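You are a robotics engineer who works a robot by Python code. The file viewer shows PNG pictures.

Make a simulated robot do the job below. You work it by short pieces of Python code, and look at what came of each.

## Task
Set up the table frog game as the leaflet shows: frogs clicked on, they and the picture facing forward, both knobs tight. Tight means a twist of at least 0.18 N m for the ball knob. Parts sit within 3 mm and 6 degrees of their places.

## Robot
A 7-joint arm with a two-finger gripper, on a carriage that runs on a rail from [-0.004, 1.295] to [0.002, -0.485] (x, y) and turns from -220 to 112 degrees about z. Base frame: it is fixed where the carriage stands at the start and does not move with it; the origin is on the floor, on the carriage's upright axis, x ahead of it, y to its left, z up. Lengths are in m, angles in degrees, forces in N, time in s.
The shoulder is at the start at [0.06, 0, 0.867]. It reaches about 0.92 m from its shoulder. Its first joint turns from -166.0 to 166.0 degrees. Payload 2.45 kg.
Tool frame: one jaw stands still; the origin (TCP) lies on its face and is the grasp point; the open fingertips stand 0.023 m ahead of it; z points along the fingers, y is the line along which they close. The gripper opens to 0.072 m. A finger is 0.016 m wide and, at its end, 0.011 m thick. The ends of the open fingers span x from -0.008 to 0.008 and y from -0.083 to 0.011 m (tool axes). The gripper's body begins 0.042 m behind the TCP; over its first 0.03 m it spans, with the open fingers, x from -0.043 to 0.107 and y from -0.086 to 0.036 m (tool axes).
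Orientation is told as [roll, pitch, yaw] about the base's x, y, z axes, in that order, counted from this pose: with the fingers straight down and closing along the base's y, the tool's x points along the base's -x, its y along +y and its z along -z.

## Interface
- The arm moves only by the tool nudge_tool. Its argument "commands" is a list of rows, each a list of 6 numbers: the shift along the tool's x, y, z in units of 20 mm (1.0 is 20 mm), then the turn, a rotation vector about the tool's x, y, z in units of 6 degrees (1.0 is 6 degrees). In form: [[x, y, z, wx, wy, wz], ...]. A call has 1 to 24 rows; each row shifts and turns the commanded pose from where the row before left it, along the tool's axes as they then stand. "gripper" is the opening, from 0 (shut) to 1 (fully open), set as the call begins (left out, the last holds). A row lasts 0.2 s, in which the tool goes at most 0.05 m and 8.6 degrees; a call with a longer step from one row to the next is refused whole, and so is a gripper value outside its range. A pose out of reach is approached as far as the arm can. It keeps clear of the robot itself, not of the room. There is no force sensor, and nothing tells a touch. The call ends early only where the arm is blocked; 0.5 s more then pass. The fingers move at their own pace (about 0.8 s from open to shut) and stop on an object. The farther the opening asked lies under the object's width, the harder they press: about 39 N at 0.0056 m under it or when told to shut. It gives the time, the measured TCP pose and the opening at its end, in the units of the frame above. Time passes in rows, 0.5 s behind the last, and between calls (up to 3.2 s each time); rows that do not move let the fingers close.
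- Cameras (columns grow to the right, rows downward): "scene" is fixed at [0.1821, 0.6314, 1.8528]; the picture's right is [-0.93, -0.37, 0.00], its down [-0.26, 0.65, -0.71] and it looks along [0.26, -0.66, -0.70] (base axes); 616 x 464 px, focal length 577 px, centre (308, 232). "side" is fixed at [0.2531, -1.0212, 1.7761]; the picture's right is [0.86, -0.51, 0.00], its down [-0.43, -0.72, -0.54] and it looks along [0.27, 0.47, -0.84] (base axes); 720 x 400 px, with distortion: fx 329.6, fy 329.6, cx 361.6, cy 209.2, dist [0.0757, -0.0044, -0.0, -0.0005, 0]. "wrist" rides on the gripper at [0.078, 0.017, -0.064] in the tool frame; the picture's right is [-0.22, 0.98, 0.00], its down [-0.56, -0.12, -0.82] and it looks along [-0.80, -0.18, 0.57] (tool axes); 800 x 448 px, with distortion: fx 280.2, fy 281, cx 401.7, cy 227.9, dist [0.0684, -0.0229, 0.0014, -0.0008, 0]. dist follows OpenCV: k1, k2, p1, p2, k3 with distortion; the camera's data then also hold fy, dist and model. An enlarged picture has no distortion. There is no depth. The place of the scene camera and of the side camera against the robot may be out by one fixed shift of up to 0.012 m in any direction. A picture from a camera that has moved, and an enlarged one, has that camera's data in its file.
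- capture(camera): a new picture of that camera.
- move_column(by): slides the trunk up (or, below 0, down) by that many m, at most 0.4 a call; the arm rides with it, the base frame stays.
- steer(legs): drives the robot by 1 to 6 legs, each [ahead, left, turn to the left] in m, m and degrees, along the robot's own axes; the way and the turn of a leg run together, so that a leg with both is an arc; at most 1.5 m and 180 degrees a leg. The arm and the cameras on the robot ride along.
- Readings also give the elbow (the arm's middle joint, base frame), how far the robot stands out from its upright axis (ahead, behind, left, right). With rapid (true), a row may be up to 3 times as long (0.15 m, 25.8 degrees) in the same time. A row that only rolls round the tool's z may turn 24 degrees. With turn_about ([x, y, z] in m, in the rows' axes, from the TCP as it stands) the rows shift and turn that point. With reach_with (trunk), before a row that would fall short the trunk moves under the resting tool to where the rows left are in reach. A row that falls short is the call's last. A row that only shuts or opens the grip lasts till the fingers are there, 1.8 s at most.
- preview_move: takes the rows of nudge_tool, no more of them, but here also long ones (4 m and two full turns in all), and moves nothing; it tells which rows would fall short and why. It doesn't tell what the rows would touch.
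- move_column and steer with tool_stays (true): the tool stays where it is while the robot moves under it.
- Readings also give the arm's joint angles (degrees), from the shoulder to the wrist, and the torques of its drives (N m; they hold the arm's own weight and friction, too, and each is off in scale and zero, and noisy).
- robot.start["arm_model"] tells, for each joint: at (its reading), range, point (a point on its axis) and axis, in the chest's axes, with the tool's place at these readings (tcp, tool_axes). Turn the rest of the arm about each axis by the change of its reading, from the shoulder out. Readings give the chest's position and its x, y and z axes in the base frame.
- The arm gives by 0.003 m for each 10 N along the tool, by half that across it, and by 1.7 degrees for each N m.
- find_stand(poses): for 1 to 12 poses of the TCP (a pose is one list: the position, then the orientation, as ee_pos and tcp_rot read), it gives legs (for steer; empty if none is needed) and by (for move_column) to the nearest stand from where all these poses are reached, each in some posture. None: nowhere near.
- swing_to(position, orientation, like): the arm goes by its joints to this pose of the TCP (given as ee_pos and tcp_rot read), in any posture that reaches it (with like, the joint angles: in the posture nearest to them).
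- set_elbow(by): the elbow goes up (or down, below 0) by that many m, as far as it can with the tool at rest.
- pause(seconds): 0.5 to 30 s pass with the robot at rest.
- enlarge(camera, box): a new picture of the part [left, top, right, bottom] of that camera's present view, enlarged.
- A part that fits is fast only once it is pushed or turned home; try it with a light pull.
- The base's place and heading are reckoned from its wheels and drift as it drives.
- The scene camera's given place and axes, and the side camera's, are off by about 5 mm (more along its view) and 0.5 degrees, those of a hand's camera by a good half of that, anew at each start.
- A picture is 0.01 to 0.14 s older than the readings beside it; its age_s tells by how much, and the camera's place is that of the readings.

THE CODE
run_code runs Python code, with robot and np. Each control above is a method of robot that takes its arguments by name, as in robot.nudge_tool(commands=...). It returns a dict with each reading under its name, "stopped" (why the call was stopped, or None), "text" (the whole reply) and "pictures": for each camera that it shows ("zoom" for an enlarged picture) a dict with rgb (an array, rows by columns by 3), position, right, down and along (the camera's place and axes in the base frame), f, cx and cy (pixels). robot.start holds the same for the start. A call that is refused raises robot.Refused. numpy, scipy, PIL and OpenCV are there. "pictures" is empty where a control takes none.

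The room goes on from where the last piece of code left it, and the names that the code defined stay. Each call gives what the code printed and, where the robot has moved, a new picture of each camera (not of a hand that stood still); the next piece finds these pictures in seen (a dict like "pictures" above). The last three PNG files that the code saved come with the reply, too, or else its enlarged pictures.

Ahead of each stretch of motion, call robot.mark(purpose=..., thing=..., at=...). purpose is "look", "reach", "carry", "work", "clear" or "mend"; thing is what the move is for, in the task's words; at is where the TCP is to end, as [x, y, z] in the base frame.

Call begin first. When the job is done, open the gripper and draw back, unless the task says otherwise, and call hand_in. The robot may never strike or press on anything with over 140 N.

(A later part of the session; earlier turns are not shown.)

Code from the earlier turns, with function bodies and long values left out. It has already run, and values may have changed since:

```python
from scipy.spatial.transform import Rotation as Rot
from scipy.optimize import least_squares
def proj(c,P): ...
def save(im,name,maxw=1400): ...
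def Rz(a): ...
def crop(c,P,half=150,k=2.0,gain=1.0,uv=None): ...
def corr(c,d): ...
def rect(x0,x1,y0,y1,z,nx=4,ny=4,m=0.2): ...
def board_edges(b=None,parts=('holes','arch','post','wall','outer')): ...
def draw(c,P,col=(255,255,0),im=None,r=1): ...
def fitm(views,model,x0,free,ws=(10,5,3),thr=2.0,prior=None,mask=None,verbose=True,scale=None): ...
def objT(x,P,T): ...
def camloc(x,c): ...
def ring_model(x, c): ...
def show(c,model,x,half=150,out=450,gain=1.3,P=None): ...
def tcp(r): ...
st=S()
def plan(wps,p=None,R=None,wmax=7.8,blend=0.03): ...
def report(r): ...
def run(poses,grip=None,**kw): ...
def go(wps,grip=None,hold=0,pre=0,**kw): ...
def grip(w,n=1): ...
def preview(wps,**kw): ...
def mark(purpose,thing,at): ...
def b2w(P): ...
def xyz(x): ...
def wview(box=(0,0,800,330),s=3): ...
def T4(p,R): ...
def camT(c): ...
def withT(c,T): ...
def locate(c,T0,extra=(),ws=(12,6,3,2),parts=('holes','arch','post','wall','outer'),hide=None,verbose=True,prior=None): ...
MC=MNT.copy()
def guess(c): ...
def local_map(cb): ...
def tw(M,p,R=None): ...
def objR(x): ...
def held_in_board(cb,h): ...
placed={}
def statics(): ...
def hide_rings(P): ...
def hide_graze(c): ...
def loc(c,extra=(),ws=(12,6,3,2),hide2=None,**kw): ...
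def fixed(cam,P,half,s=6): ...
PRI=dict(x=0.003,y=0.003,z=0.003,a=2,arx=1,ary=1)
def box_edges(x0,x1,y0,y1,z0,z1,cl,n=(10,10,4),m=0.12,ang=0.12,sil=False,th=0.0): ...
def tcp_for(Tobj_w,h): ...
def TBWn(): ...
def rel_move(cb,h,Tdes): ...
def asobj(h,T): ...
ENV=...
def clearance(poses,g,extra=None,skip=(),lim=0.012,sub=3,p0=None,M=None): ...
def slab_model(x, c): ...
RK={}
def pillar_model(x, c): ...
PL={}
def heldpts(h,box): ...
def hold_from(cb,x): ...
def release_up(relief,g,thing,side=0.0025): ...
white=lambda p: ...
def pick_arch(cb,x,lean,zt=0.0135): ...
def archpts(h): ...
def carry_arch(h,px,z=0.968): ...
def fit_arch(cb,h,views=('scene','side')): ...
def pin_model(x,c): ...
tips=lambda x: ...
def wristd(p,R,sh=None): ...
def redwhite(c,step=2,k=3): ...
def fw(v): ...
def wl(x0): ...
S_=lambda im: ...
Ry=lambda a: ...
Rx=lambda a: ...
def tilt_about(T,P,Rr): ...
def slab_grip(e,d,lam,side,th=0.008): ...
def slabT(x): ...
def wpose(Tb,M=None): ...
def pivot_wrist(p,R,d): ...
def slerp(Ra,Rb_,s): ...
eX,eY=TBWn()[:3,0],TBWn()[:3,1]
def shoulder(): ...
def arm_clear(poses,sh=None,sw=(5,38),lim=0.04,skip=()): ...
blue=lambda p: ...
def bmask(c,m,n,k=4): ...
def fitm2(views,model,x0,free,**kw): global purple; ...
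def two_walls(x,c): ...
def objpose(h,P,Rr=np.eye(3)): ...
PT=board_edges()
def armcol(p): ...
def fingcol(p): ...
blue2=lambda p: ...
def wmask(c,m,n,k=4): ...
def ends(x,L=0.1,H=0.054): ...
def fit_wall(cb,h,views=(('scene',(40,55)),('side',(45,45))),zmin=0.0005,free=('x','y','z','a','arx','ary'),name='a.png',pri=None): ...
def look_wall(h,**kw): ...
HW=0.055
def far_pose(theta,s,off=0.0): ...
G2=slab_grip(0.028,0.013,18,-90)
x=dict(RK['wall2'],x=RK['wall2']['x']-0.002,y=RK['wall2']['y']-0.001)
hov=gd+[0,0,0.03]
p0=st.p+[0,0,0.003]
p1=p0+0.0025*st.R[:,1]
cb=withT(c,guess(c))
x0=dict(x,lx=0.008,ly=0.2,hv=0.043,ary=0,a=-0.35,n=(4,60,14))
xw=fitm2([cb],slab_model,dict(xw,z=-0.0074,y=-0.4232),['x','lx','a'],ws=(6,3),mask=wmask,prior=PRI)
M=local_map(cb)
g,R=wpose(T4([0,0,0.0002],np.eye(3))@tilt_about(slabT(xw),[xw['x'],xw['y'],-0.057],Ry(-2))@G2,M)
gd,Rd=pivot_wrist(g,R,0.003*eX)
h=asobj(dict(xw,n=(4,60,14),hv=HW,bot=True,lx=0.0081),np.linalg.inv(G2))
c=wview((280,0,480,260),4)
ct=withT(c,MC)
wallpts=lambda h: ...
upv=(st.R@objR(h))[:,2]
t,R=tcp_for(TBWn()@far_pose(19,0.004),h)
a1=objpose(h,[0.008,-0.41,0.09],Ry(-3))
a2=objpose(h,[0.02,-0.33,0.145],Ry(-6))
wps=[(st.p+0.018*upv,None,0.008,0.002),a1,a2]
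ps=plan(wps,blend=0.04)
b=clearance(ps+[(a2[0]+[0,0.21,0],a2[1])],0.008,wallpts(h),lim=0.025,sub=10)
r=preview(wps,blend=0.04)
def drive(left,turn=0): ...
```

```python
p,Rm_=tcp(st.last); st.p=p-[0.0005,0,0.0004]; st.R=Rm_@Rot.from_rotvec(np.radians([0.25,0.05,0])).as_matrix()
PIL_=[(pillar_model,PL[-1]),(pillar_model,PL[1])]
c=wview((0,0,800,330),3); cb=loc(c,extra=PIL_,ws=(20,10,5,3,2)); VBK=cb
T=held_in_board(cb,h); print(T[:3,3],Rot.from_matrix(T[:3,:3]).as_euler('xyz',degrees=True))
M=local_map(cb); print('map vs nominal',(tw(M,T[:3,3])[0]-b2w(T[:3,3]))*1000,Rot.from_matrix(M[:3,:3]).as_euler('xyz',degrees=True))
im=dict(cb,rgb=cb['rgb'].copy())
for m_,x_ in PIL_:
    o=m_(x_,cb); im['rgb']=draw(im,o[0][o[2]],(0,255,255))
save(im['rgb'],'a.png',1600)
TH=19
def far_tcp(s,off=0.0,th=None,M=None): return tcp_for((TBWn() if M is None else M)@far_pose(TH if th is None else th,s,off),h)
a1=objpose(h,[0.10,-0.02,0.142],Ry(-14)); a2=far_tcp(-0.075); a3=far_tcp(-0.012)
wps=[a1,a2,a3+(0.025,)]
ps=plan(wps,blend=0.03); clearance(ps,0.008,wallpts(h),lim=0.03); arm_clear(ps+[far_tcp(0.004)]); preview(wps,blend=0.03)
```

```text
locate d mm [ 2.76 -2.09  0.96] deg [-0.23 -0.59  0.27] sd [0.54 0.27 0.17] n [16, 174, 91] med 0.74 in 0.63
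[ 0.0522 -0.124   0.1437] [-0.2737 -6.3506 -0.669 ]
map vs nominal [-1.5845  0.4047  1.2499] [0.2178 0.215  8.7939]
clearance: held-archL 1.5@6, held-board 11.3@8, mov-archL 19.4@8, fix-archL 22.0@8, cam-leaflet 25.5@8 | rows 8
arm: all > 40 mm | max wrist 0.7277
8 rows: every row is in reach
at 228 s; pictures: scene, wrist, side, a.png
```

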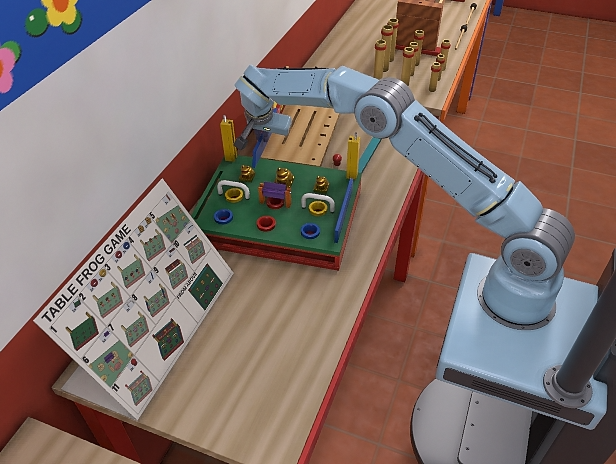

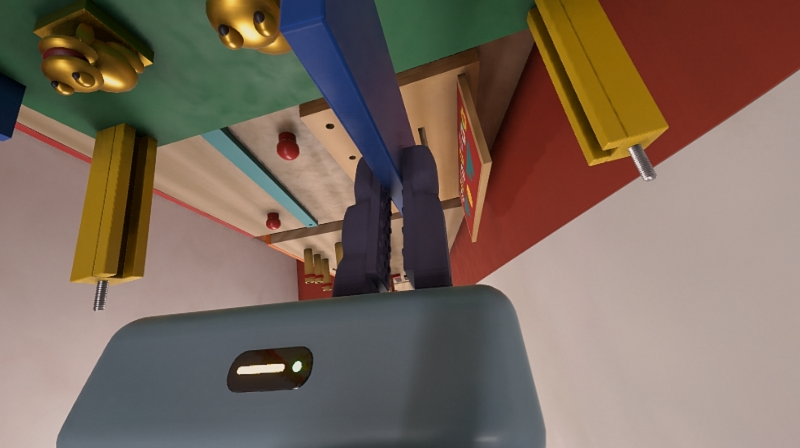

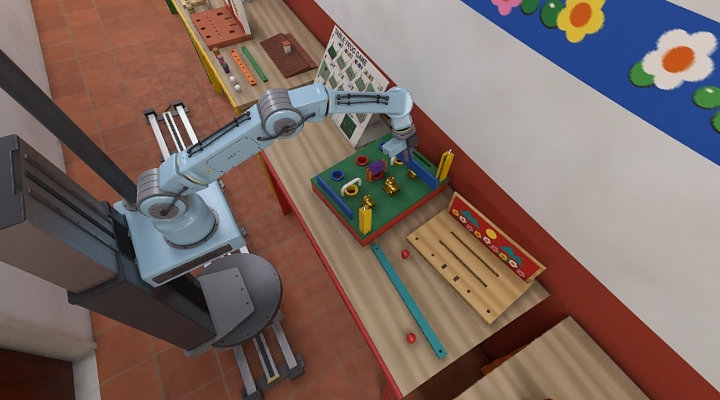

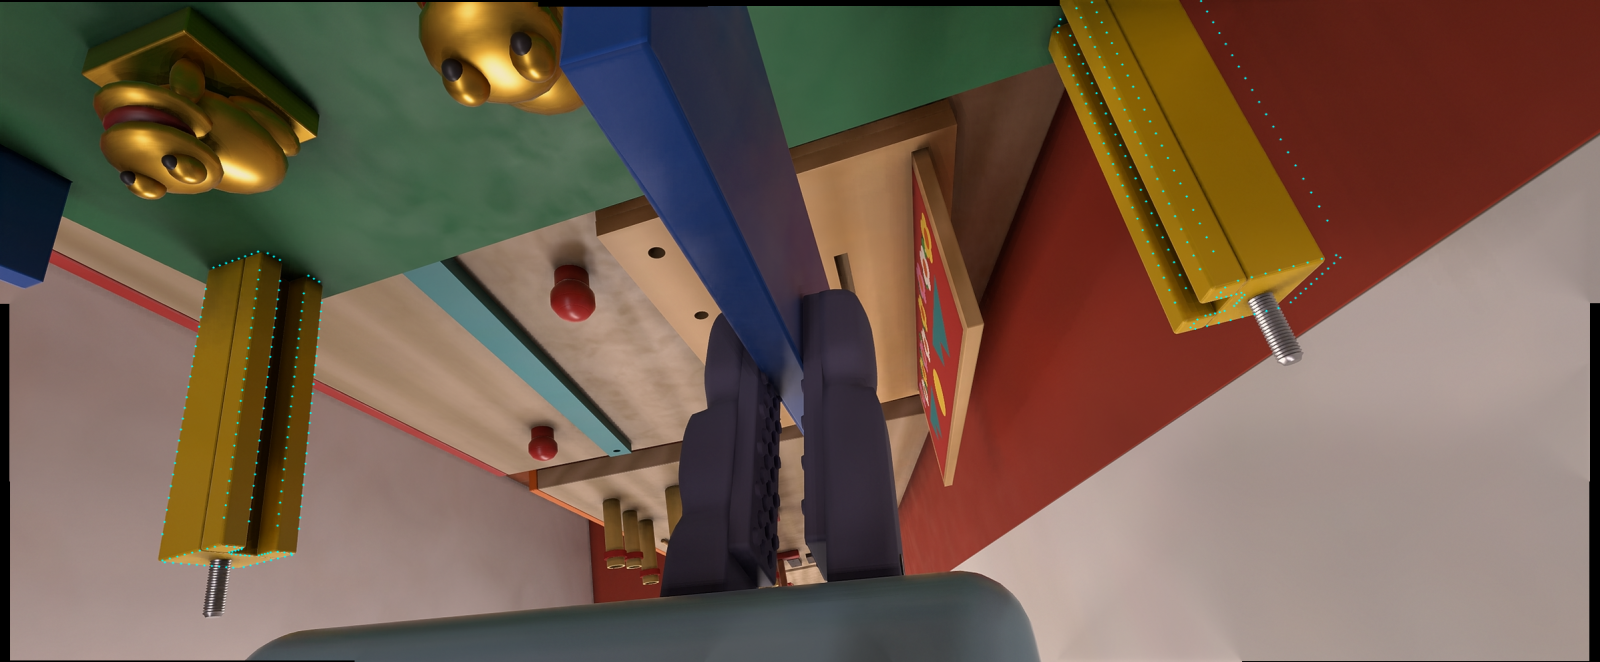

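```python
def pnp(c,T0,pairs):
    cb=withT(c,T0); P=np.array([p for p,_ in pairs]); U=np.array([u for _,u in pairs],float)
    r=least_squares(lambda v:np.r_[(proj(corr(cb,v),P)-U).ravel(),v[:3]/0.01,v[3:]/0.02],np.zeros(6),x_scale=1e-3); print('pnp',(r.x[:3]*1000).round(1),np.degrees(r.x[3:]).round(2),'res',np.abs(r.fun[:-6]).max().round(1)); return camT(corr(cb,r.x))
k=c['rgb'].shape[1]/1600
pairs=[([0.1896,-0.1422,0.1247],(1325*k,260*k)),([0.1623,-0.1422,0.1247],(1204*k,302*k)),([0.1623,-0.1678,0.1247],(1177*k,333*k)),([-0.1898,-0.1422,0.1247],(159*k,560*k)),([-0.1623,-0.1678,0.1247],(296*k,552*k)),([-0.1623,-0.1422,0],(259*k,251*k)),([0.1623,-0.1678,0],(1049*k,36*k))]
T0=pnp(c,guess(c),pairs)
cb=locate(c,T0,PIL_,ws=(6,4,3,2),hide=hide_rings); VBK=cb
T=held_in_board(cb,h); print(T[:3,3],Rot.from_matrix(T[:3,:3]).as_euler('xyz',degrees=True))
M=local_map(cb); print('map vs nominal',(tw(M,T[:3,3])[0]-b2w(T[:3,3]))*1000,Rot.from_matrix(M[:3,:3]).as_euler('xyz',degrees=True))
ims=[]
for s in (-1,1):
    ims.append(show(cb,pillar_model,PL[s],(170,220),800,P=[s*0.178,-0.155,0.115]))
save(np.hstack(ims),'a.png',1600)
```

```text
pnp [ 9.6 -7.8 -1. ] [-1.53 -1.14  0.06] res 12.5
locate d mm [-7.61  6.25 -1.12] deg [1.5  1.1  0.16] sd [0.11 0.07 0.03] n [35, 178, 115] med 0.30 in 0.84
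[ 0.0533 -0.1209  0.1449] [-0.2047 -6.4964 -0.1073]
map vs nominal [-2.1753 -2.8253  0.0791] [0.1474 0.3631 8.2249]
at 228 s; pictures: a.png
```

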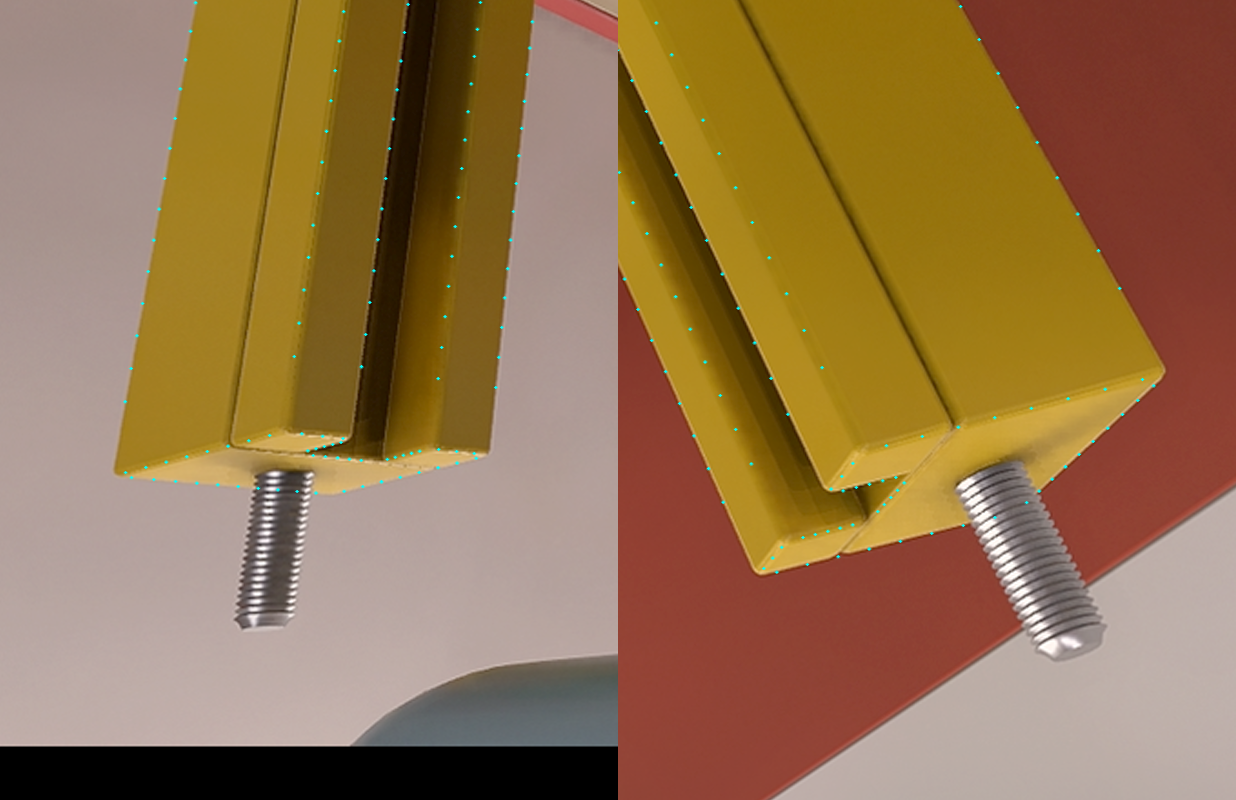

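```python
a1=tcp_for(M@T4([0.10,-0.02,0.142],Ry(-14)),h); a2=far_tcp(-0.075,0.007,M=M); a25=far_tcp(-0.04,0.003,M=M); a3=far_tcp(-0.011,0.0003,M=M)
wps=[a1,a2,a25+(0.03,),a3+(0.02,)]
ps=plan(wps,blend=0.02); b=clearance(ps,0.008,wallpts(h),lim=0.03,M=M); arm_clear(ps+[far_tcp(0.004,M=M)]); r=preview(wps,blend=0.02)
assert all(v[0]>0.004 for v in b.values()) and 'every row' in r['text']
run(ps)
c=wview((0,0,800,330),3); cb=loc(c,extra=statics()+[PIL_[1]],ws=(20,10,5,3,2)); VF1=cb
im=dict(cb,rgb=cb['rgb'].copy()); PT=board_edges(); im['rgb']=draw(im,PT[0][((PT[0]-cb['position'])@cb['along'])>0.03],(0,255,255))
T=held_in_board(cb,h); o=slab_model(asobj(h,T),cb); im['rgb']=draw(im,o[0][o[2]],(255,255,0)); save(im['rgb'],'a.png',1600)
```

```text
clearance: held-archL 2.9@8, held-board 10.4@8, mov-archL 19.4@8, fix-archL 22.2@8, cam-leaflet 28.3@8 | rows 8
arm: all > 40 mm | max wrist 0.7265
8 rows: every row is in reach
Traceback (most recent call last):
  File "code135", line 4, in <module>
    assert all(v[0]>0.004 for v in b.values()) and 'every row' in r['text']
           ^^^^^^^^^^^^^^^^^^^^^^^^^^^^^^^^^^^^^^^^^^^^^^^^^^^^^^^^^^^^^^^^
AssertionError
at 228 s; pictures: scene, wrist, side
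```

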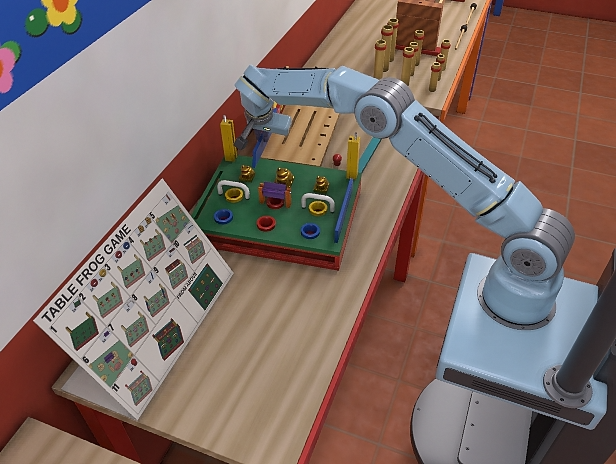

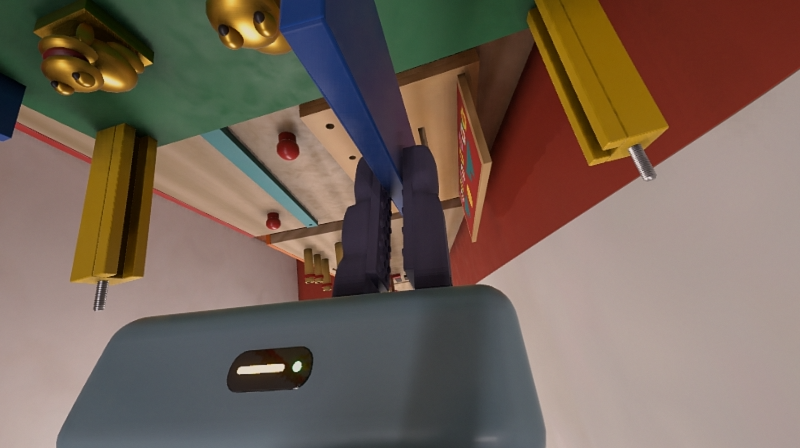

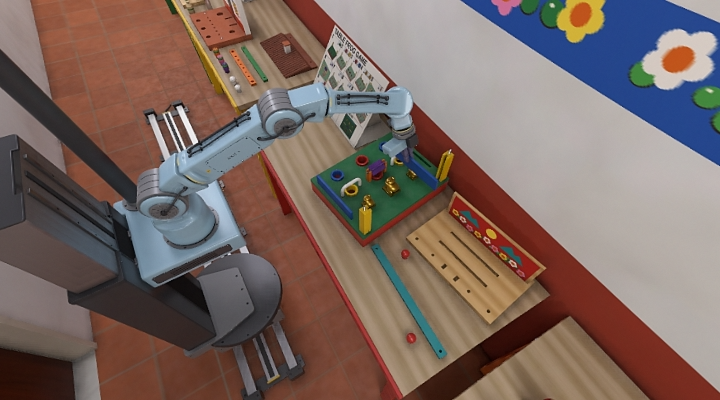

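```python
ENV['archL']=(0.071,0.159,-0.006,0.006,0,0.036); ENV['archL2']=(0.073,0.157,-0.006,0.006,0,0.044); ENV['archL3']=(0.078,0.152,-0.006,0.006,0,0.052)
b=clearance(ps,0.008,wallpts(h),lim=0.03,M=M)
assert all(v[0]>0.006 for v in b.values())
run(ps)
c=wview((0,0,800,330),3); cb=loc(c,extra=statics()+[PIL_[1]],ws=(20,10,5,3,2)); VF1=cb
im=dict(cb,rgb=cb['rgb'].copy()); PT=board_edges(); im['rgb']=draw(im,PT[0][((PT[0]-cb['position'])@cb['along'])>0.03],(0,255,255))
T=held_in_board(cb,h); o=slab_model(asobj(h,T),cb); im['rgb']=draw(im,o[0][o[2]],(255,255,0)); save(im['rgb'],'a.png',1600)
```

```text
clearance: held-archL2 7.4@8, held-archL 8.0@8, held-archL3 9.5@8, held-board 10.4@8, mov-archL3 19.4@8, mov-archL2 19.8@8, mov-archL 22.9@8, fix-archL2 25.5@8, fix-archL3 26.2@8, cam-leaflet 28.3@8, fix-archL 29.1@8 | rows 8
t=229.6 tcp [ 0.8441 -0.3221  0.9017] [19.7, -17.0, -87.5] err mm [-1.5  0.1 -0.8] deg [-0.2 -0.  -0.2] grip 0.0078 q [0.3, 71.5, 0.6, 33.4, -36.4, 64.8, 74.8] chest [0.0009, -0.2722, 1.0184] 
locate d mm [ 0.76 -0.94 -3.97] deg [-0.01  0.13  0.03] sd [0.05 0.05 0.03] n [65, 70, 103, 9, 0, 89, 0, 1] med 0.36 in 0.80
at 230 s; pictures: scene, wrist, side, a.png
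```

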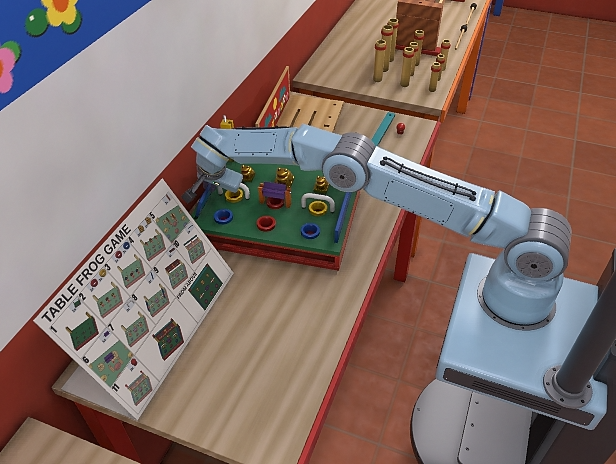

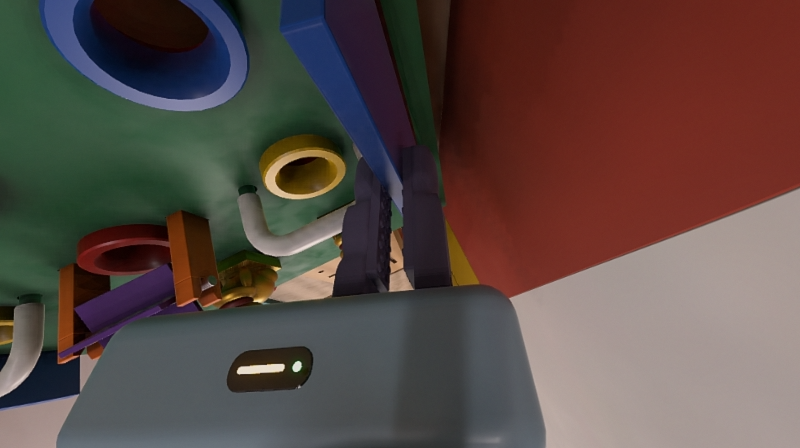

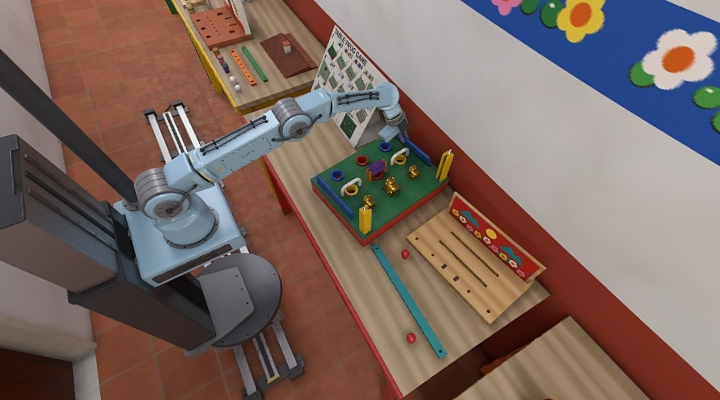

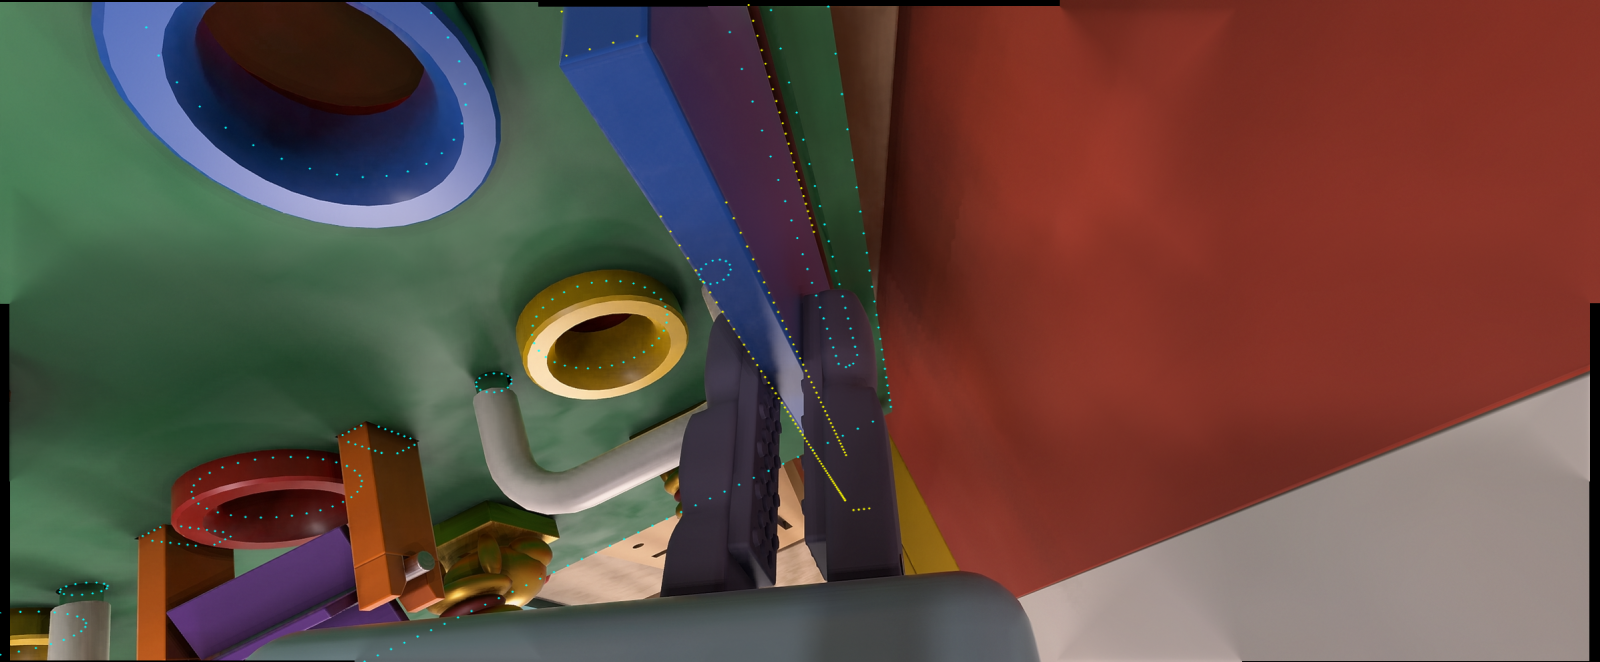

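```python
for k,v in placed.items():
    if k.startswith('ring'):
        P=xyz(v); vs=[fixed('side',P,14,6),fixed('scene',P,20,6)]
        print(k,v['x'],v['y'],end=' '); placed[k]=fitm(vs,ring_model,v,['x','y'],ws=(6,3,2))
c=VF1; cb=locate(c,camT(VF1),statics(),ws=(6,3,2),hide=hide_graze(VF1)); VF1=cb
def ends(x,L=0.1,H=None): return (np.array([[-0.0041,L,-HW],[-0.0041,-L,-HW]])@objR(x).T+xyz(x))*1000
x,cs=fit_wall(cb,dict(h,lx=0.0082),views=(('scene',(40,50)),('side',(40,40))))
print('want near-bottom corner at s=-11:',(far_pose(19,-0.011)@[-0.004,0,-HW,1])[:3]*1000)
```

```text
ringR1 0 0 x=0.10(0.02) y=-0.61(0.03) | n [76, 82] med 0.17 in 0.83
ringY2 0.115 0 x=114.42(0.03) y=-1.00(0.03) | n [88, 87] med 0.24 in 0.94
ringY1 -0.115 0 x=-114.91(0.03) y=-0.46(0.03) | n [95, 109] med 0.24 in 0.94
ringR2 0 0.085 x=0.27(0.02) y=84.04(0.02) | n [105, 113] med 0.22 in 0.91
ringB1 0.115 0.085 x=114.44(0.02) y=83.96(0.02) | n [97, 100] med 0.21 in 0.94
ringB2 -0.115 0.085 x=-114.58(0.02) y=84.49(0.02) | n [112, 116] med 0.20 in 0.94
locate d mm [-0.51  0.89  0.94] deg [0.06 0.05 0.17] sd [0.02 0.02 0.02] n [73, 71, 105, 9, 0, 89, 0] med 0.19 in 0.94
x=160.36(0.04) y=6.20(0.03) z=64.20(0.06) a=0.08(0.02) arx=-0.11(0.05) ary=0.34(0.04) | n [25, 100, 141] med 0.25 in 0.89
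euler [ -0.07 -18.76   0.32] bottom ends [[173.65, 106.2, 10.68], [174.67, -93.8, 10.93]]
want near-bottom corner at s=-11: [175.9188   5.      10.4007]
at 230 s; pictures: a.png
```

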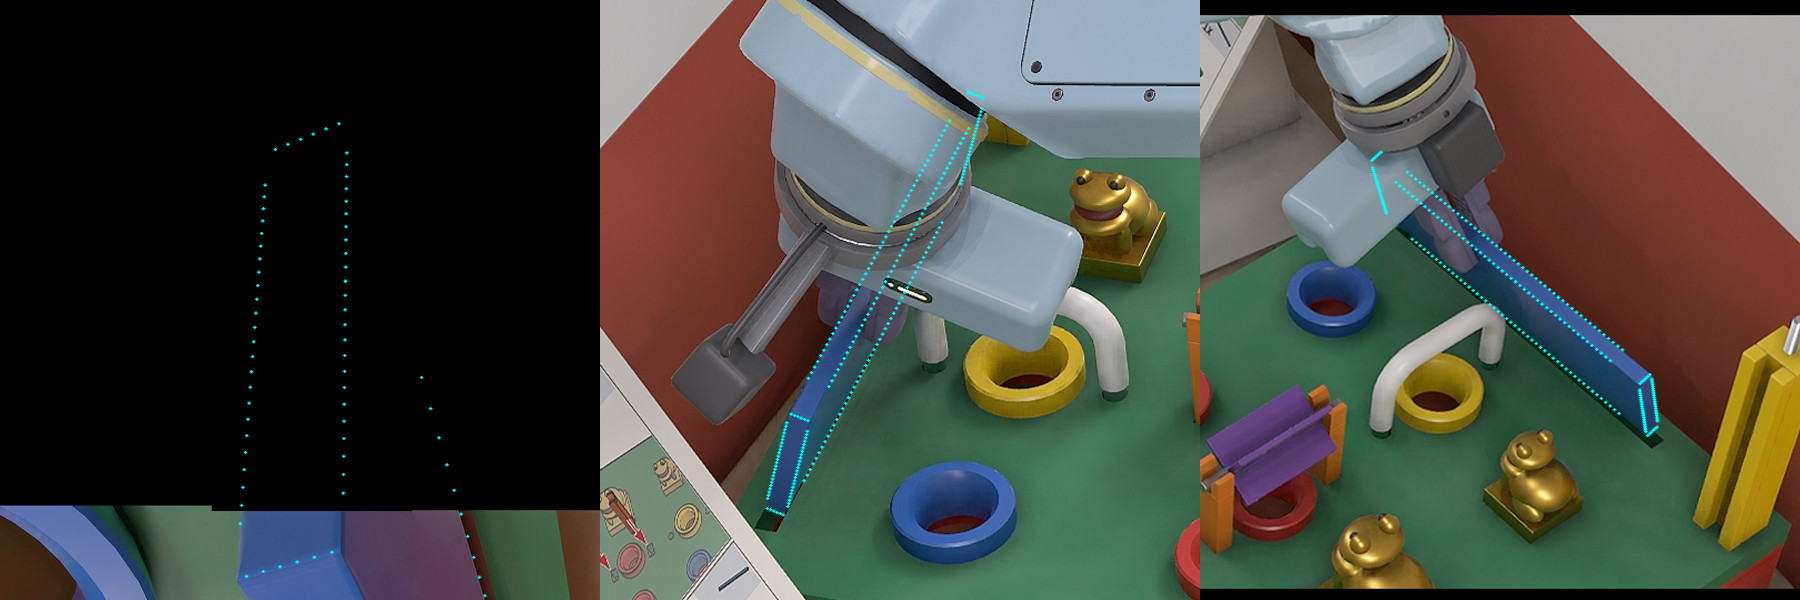

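```python
h=dict(hold_from(cb,x),lx=0.0082)
def far_pose(theta,s,off=0.0):
    Rr=Ry(-theta); E=np.array([0.1795+off,0.005,0]); return T4(E+Rr@[0.0041,0,HW-s],Rr)
t1,R1=rel_move(cb,h,far_pose(18.8,-0.002,0.0004)); print(wristd(t1,R1,shoulder()))
go([(t1,R1,0.006)])
def look_far(h):
    c=wview((0,0,560,330),3); T0=guess(c); T0=T4(camT(VF1)[:3,3]-guess(VF1)[:3,3],np.eye(3))@T0
    cb=locate(c,T0,statics(),ws=(12,6,3,2),hide=hide_graze(withT(c,T0)))
    x,cs=fit_wall(cb,h,views=(('scene',(40,50)),('side',(40,40))))
    S=rect(0.1795,0.1885,-0.0955,0.1055,0,6,120,0.0)[0]; o=slab_model(dict(x,n=(8,120,30)),cs[0]); ims=[]
    for c_,P in ((cs[0],[0.184,0.1,0.008]),(cs[1],[0.184,-0.09,0.008])):
        cc=crop(c_,P,70,5,1.5); o=slab_model(dict(x,n=(8,120,30)),cc); cc['rgb']=draw(cc,o[0][o[2]&(o[0][:,2]>0)],(0,255,255)); ims.append(draw(cc,S,(255,255,0)))
    save(np.hstack(ims),'b.png'); return cb,x,cs
cb,x,cs=look_far(h); print('want',(far_pose(18.8,-0.002,0.0004)@[-0.0041,0,-HW,1])[:3]*1000)
```

```text
0.7285432547028952
t=230.5 tcp [ 0.8493 -0.3221  0.8929] [19.8, -16.8, -88.0] err mm [-1.5  0.6 -0.7] deg [-0.3  0.   0. ] grip 0.0078 q [0.2, 74.5, 0.2, 28.1, -36.7, 67.6, 73.5] chest [0.0007, -0.2723, 1.0184] 
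locate d mm [0. 0. 0.] deg [0. 0. 0.] sd [2. 2. 2.] n [0, 0, 0, 0, 0, 0, 0] med nan in nan
x=776.63(0.11) y=-454.33(0.12) z=883.05(0.38) a=-0.06(0.15) arx=-0.11(0.21) ary=-0.09(0.27) | n [19, 0, 0] med 0.25 in 1.00
euler [ -0.03 -18.64  -0.45] bottom ends [[791.14, -354.47, 829.57], [789.52, -554.47, 829.69]]
want [179.2555   5.       1.8933]
at 230 s; pictures: scene, wrist, side, a.png, b.png
```

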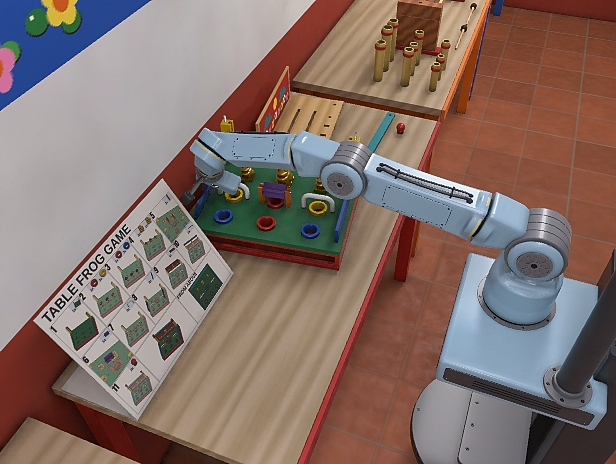

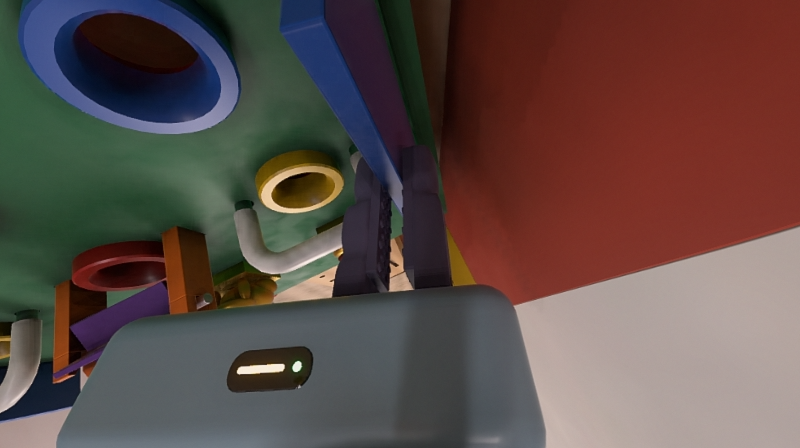

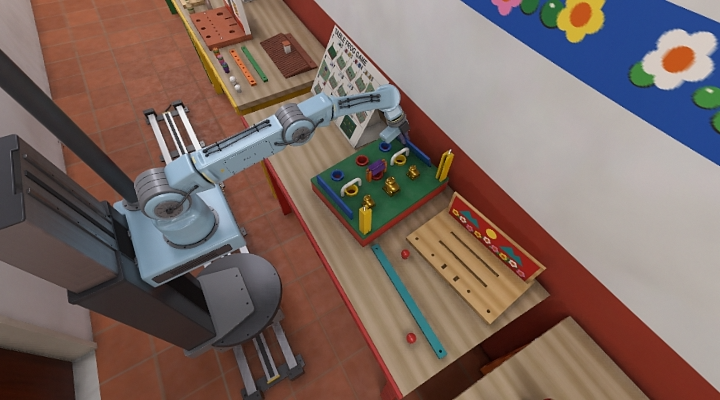

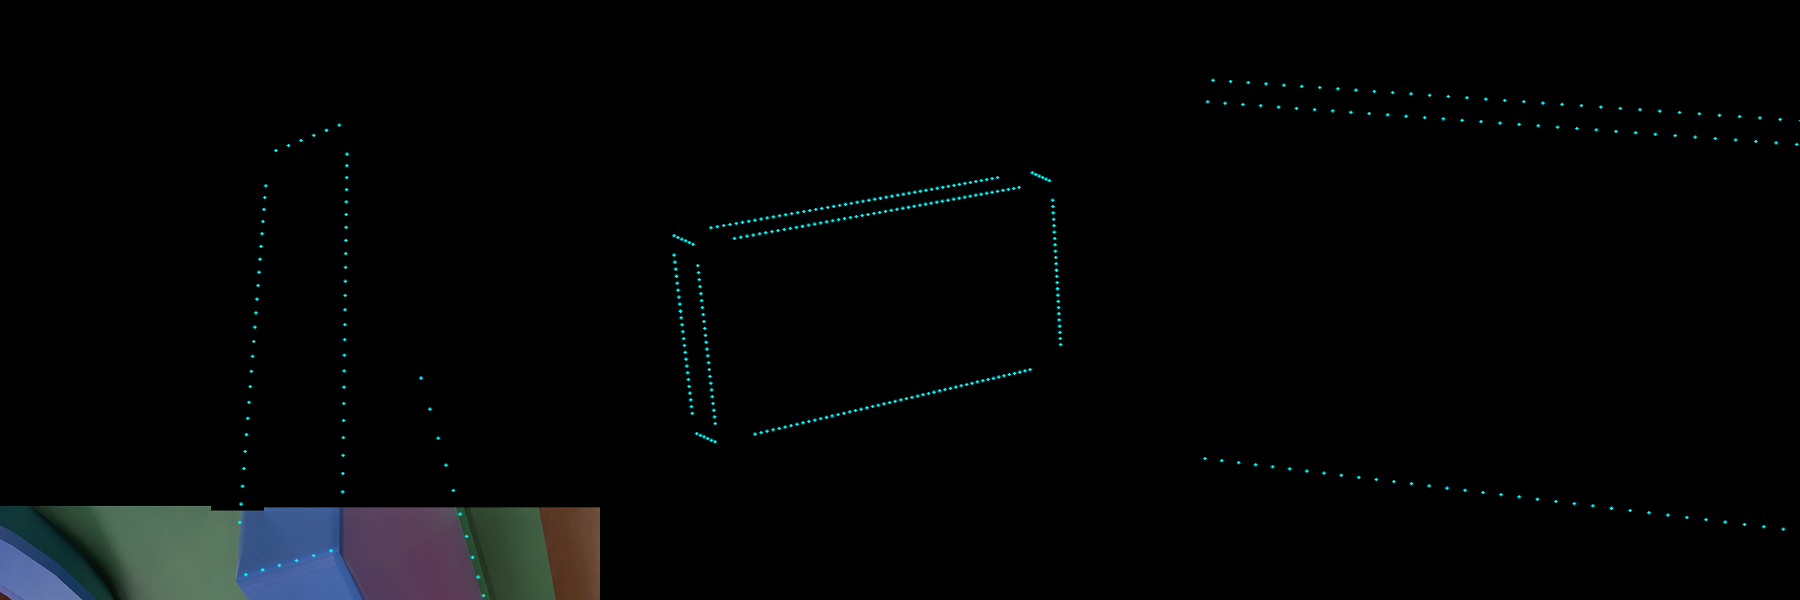

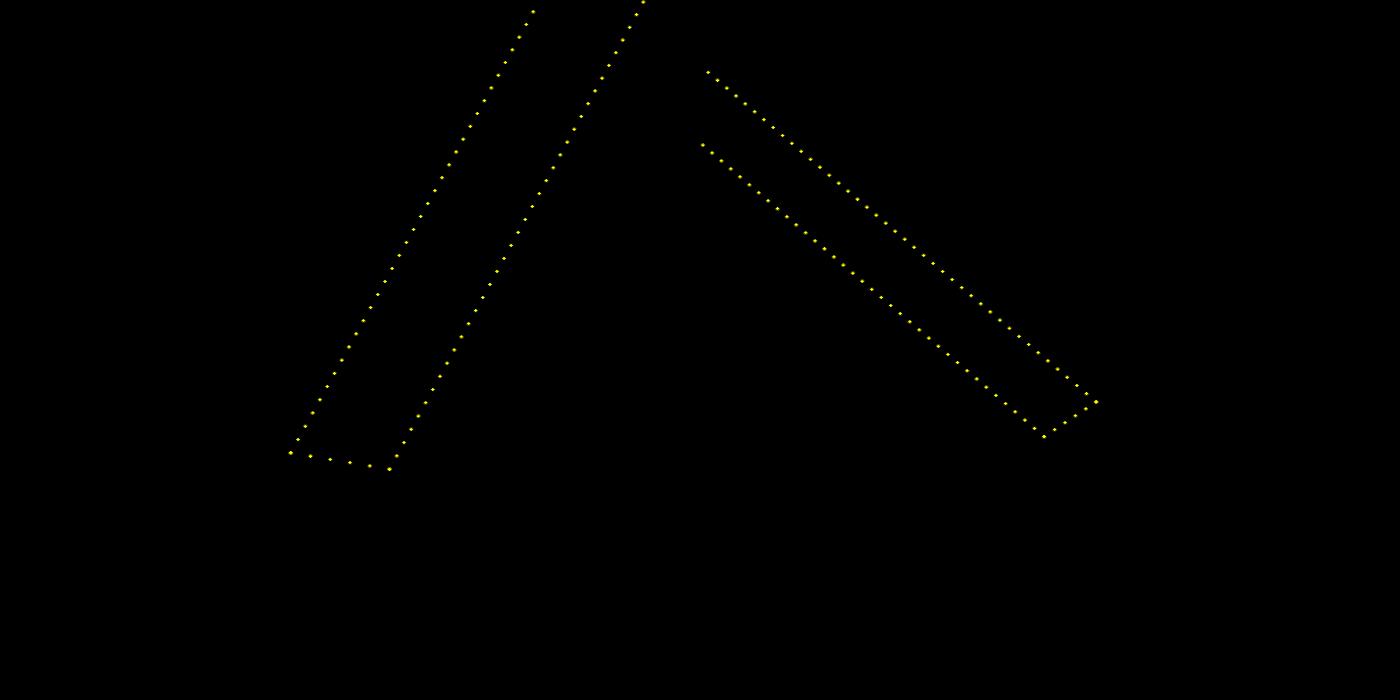

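```python
def look_far(h):
    c=wview((0,0,560,330),3); cb=loc(c,extra=statics(),ws=(20,10,5,3,2)); cb=locate(c,camT(cb),statics(),ws=(6,3,2),hide=hide_graze(cb))
    x,cs=fit_wall(cb,h,views=(('scene',(40,50)),('side',(40,40))))
    S=rect(0.1795,0.1885,-0.0955,0.1055,0,6,120,0.0)[0]; ims=[]
    for c_,P in ((cs[0],[0.184,0.1,0.008]),(cs[1],[0.184,-0.09,0.008])):
        cc=crop(c_,P,70,5,1.5); o=slab_model(dict(x,n=(8,120,30)),cc); cc['rgb']=draw(cc,o[0][o[2]&(o[0][:,2]>0)],(0,255,255)); ims.append(draw(cc,S,(255,255,0)))
    save(np.hstack(ims),'b.png'); return cb,x,cs
cb,x,cs=look_far(h); print('want',(far_pose(18.8,-0.002,0.0004)@[-0.0041,0,-HW,1])[:3]*1000)
```

```text
locate d mm [-0.14 -0.91 -2.37] deg [0.07 0.11 0.09] sd [0.03 0.02 0.02] n [78, 72, 101, 6, 0, 96, 0] med 0.21 in 0.94
locate d mm [-0.  0. -0.] deg [-0.  0.  0.] sd [0.03 0.02 0.02] n [78, 72, 101, 6, 0, 96, 0] med 0.21 in 0.94
x=165.10(0.06) y=5.27(0.05) z=55.17(0.08) a=0.04(0.03) arx=0.25(0.08) ary=0.63(0.05) | n [19, 93, 154] med 0.31 in 0.93
euler [  0.29 -18.06  -0.25] bottom ends [[178.54, 105.49, 2.1], [177.97, -94.5, 1.13]]
want [179.2555   5.       1.8933]
at 230 s; pictures: a.png, b.png
```

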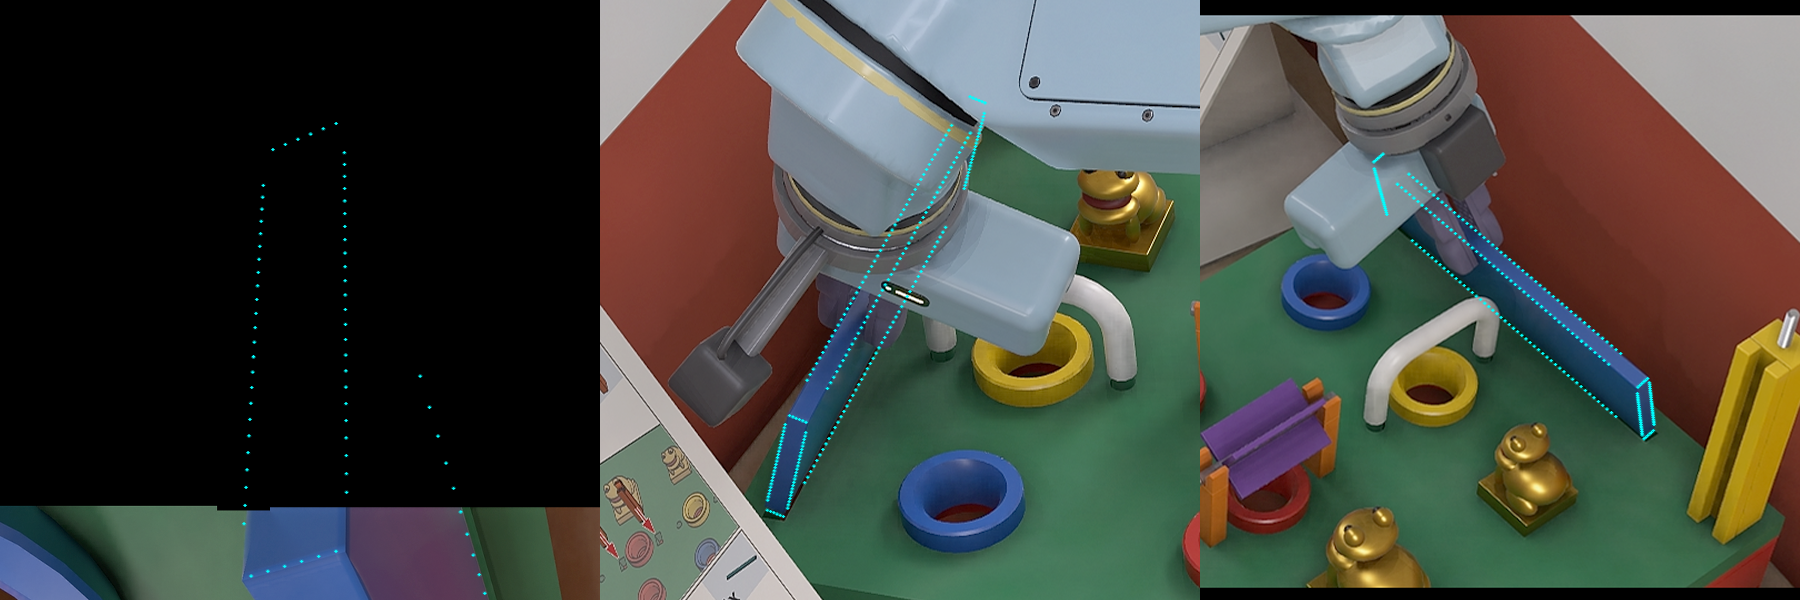

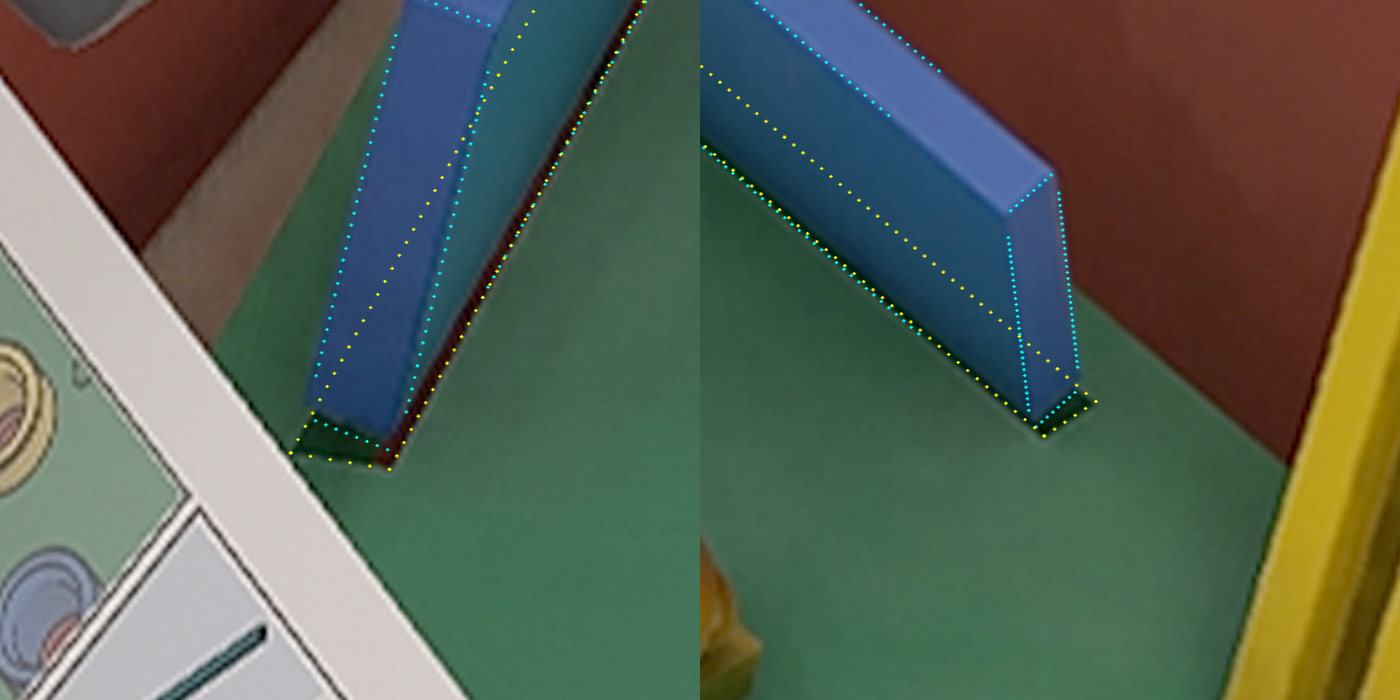

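```python
def rbox_model(x,c):
    r=x['r']; cl=camloc(x,c); P,T,V=box_edges(-x['lx']/2+r,x['lx']/2-r,-x['ly']/2+r,x['ly']/2-r,-x['hv']+r,-r,cl,x.get('n',(6,90,24)),m=0.03,sil=True)
    d=cl-P; d/=np.linalg.norm(d,axis=1,keepdims=True); n=np.cross(T,d); n/=np.linalg.norm(n,axis=1,keepdims=True)+1e-12
    ctr=np.array([0,0,-x['hv']/2]); o=np.sign(np.round(P-ctr,9))*(1-np.abs(T)); n*=np.sign((n*o).sum(1))[:,None]
    P,T=objT(x,P+r*n,T); return P,T,V&(P[:,2]>x.get('zmin',-1))
def wmask2(c,m,n,k=5):
    im=c['rgb']; H,W=im.shape[:2]; res=[]
    for sg in (-1,1):
        q=np.clip((m+sg*k*n).astype(int),0,[W-1,H-1]); res.append(im[q[:,1],q[:,0]].astype(float))
    bg=lambda p:((p[:,1]>1.25*p[:,2])&(p[:,1]>p[:,0]))|(p[:,0]>1.25*p[:,2])|(p.max(1)<35)
    fg=lambda p:(p[:,2]>1.3*p[:,0])&(p[:,2]>0.95*p[:,1])&~((p[:,0]>95)&(p[:,1]>125))
    if c['f']<1500: fg=lambda p:(p[:,2]>1.1*p[:,1])
    return (fg(res[0])&bg(res[1]))|(fg(res[1])&bg(res[0]))
x0=dict(asobj(h,held_in_board(cb,h)),r=0.0007,n=(6,90,24),hv=0.0545)
pri=dict(PRI,r=0.0005,lx=0.0003,hv=0.001,ly=0.001)
xx=fitm2([cb]+cs,rbox_model,x0,['x','y','z','a','arx','ary','hv','lx','r'],ws=(8,5,3,2.5),mask=wmask2,prior=pri)
def ends(x): return (np.array([[-x['lx']/2,0.1,-x['hv']],[-x['lx']/2,-0.1,-x['hv']]])@objR(x).T+xyz(x))*1000
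print(Rot.from_matrix(objR(xx)).as_euler('xyz',degrees=True).round(2),ends(xx).round(2))
def show_far(cb,cs,xx):
    S=rect(0.1795,0.1885,-0.0955,0.1055,0,6,120,0.0)[0]; ims=[]
    for c_,P,hf in ((cs[0],[0.175,0.1,0.022],100),(cs[1],[0.175,-0.09,0.022],80),(cb,[0.175,0.065,0.035],300)):
        cc=crop(c_,P,hf,300/hf,1.5); o=rbox_model(dict(xx,n=(8,120,30)),cc); cc['rgb']=draw(cc,o[0][o[2]&(o[0][:,2]>0)],(0,255,255)); ims.append(draw(cc,S,(255,255,0)))
    save(np.hstack(ims),'b.png',1800)
show_far(cb,cs,xx)
```

```text
x=165.09(0.02) y=5.01(0.04) z=54.91(0.05) a=0.04(0.01) arx=0.29(0.02) ary=0.38(0.02) hv=55.45(0.14) lx=8.67(0.05) r=0.51(0.07) | n [70, 98, 152] med 0.14 in 0.97
[  0.33 -18.31  -0.26] [[178.66 105.28   1.47]
 [178.13 -94.72   0.36]]
at 230 s; pictures: b.png
```

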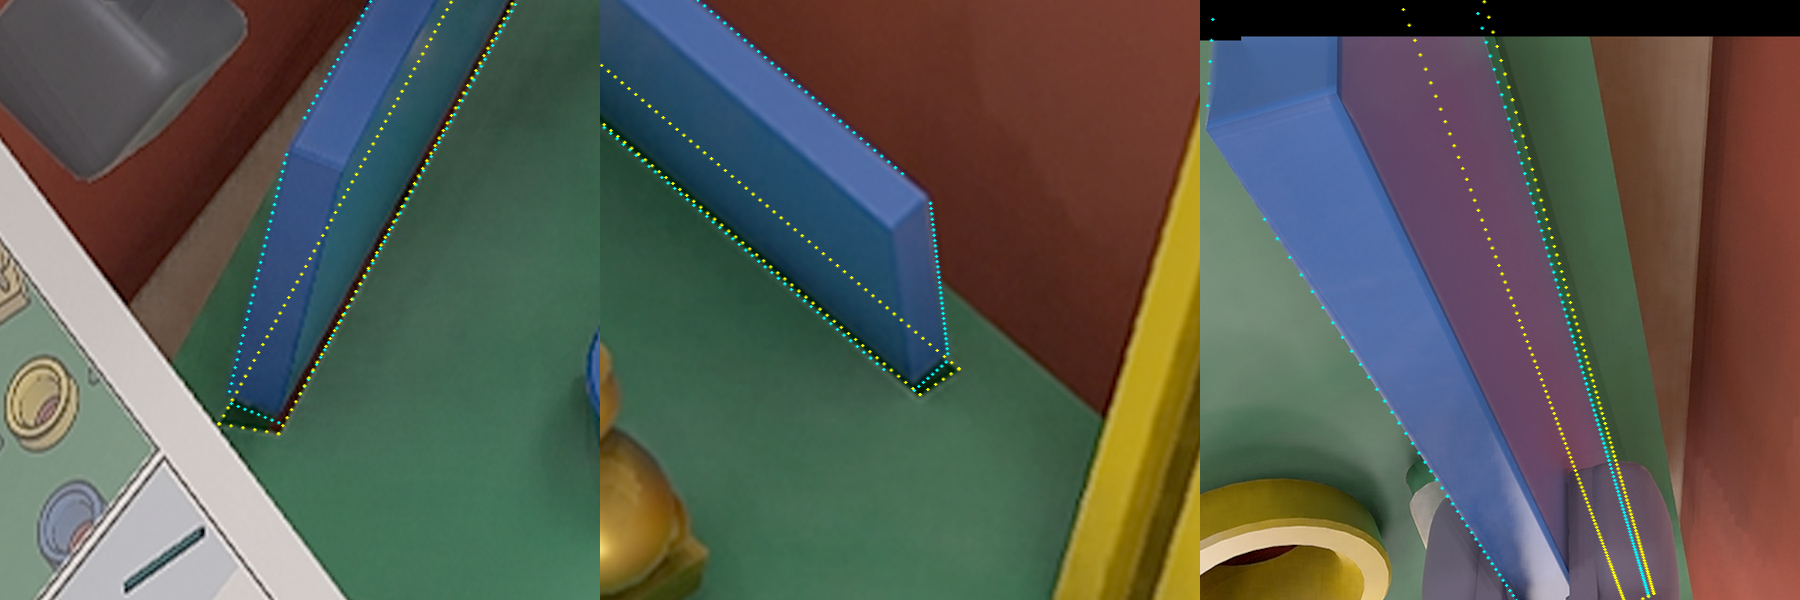

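```python
def rb_far(x,c):
    P,T,V=rbox_model(x,c)
    if c['f']>1500: V=V&(P[:,2]>0.006)
    return P,T,V
def fit_far(cb,cs,h):
    x0=dict(asobj(h,held_in_board(cb,h)),r=0.0007,n=(6,90,24),hv=0.055,lx=0.0082,ly=0.2)
    xx=fitm2([cb]+cs,rb_far,x0,['x','y','z','a','arx','ary'],ws=(8,5,3,2.5),mask=wmask2,prior=PRI)
    print(Rot.from_matrix(objR(xx)).as_euler('xyz',degrees=True).round(2),ends(xx).round(2).tolist()); show_far(cb,cs,xx); return xx
xx=fit_far(cb,cs,h)
T=held_in_board(cb,h); print('from hand',Rot.from_matrix(T[:3,:3]).as_euler('xyz',degrees=True).round(2),ends(asobj(dict(h,hv=0.055),T)).round(2).tolist())
```

```text
x=164.93(0.02) y=5.57(0.03) z=55.63(0.03) a=0.04(0.01) arx=0.34(0.03) ary=-0.03(0.02) | n [67, 47, 74] med 0.15 in 1.00
[  0.39 -18.72  -0.26] [[178.94, 105.87, 2.86], [178.45, -94.12, 1.58]]
from hand [  0.06 -18.69  -0.3 ] [[179.18, 105.27, 2.29], [178.19, -94.73, 2.11]]
at 230 s; pictures: b.png
```

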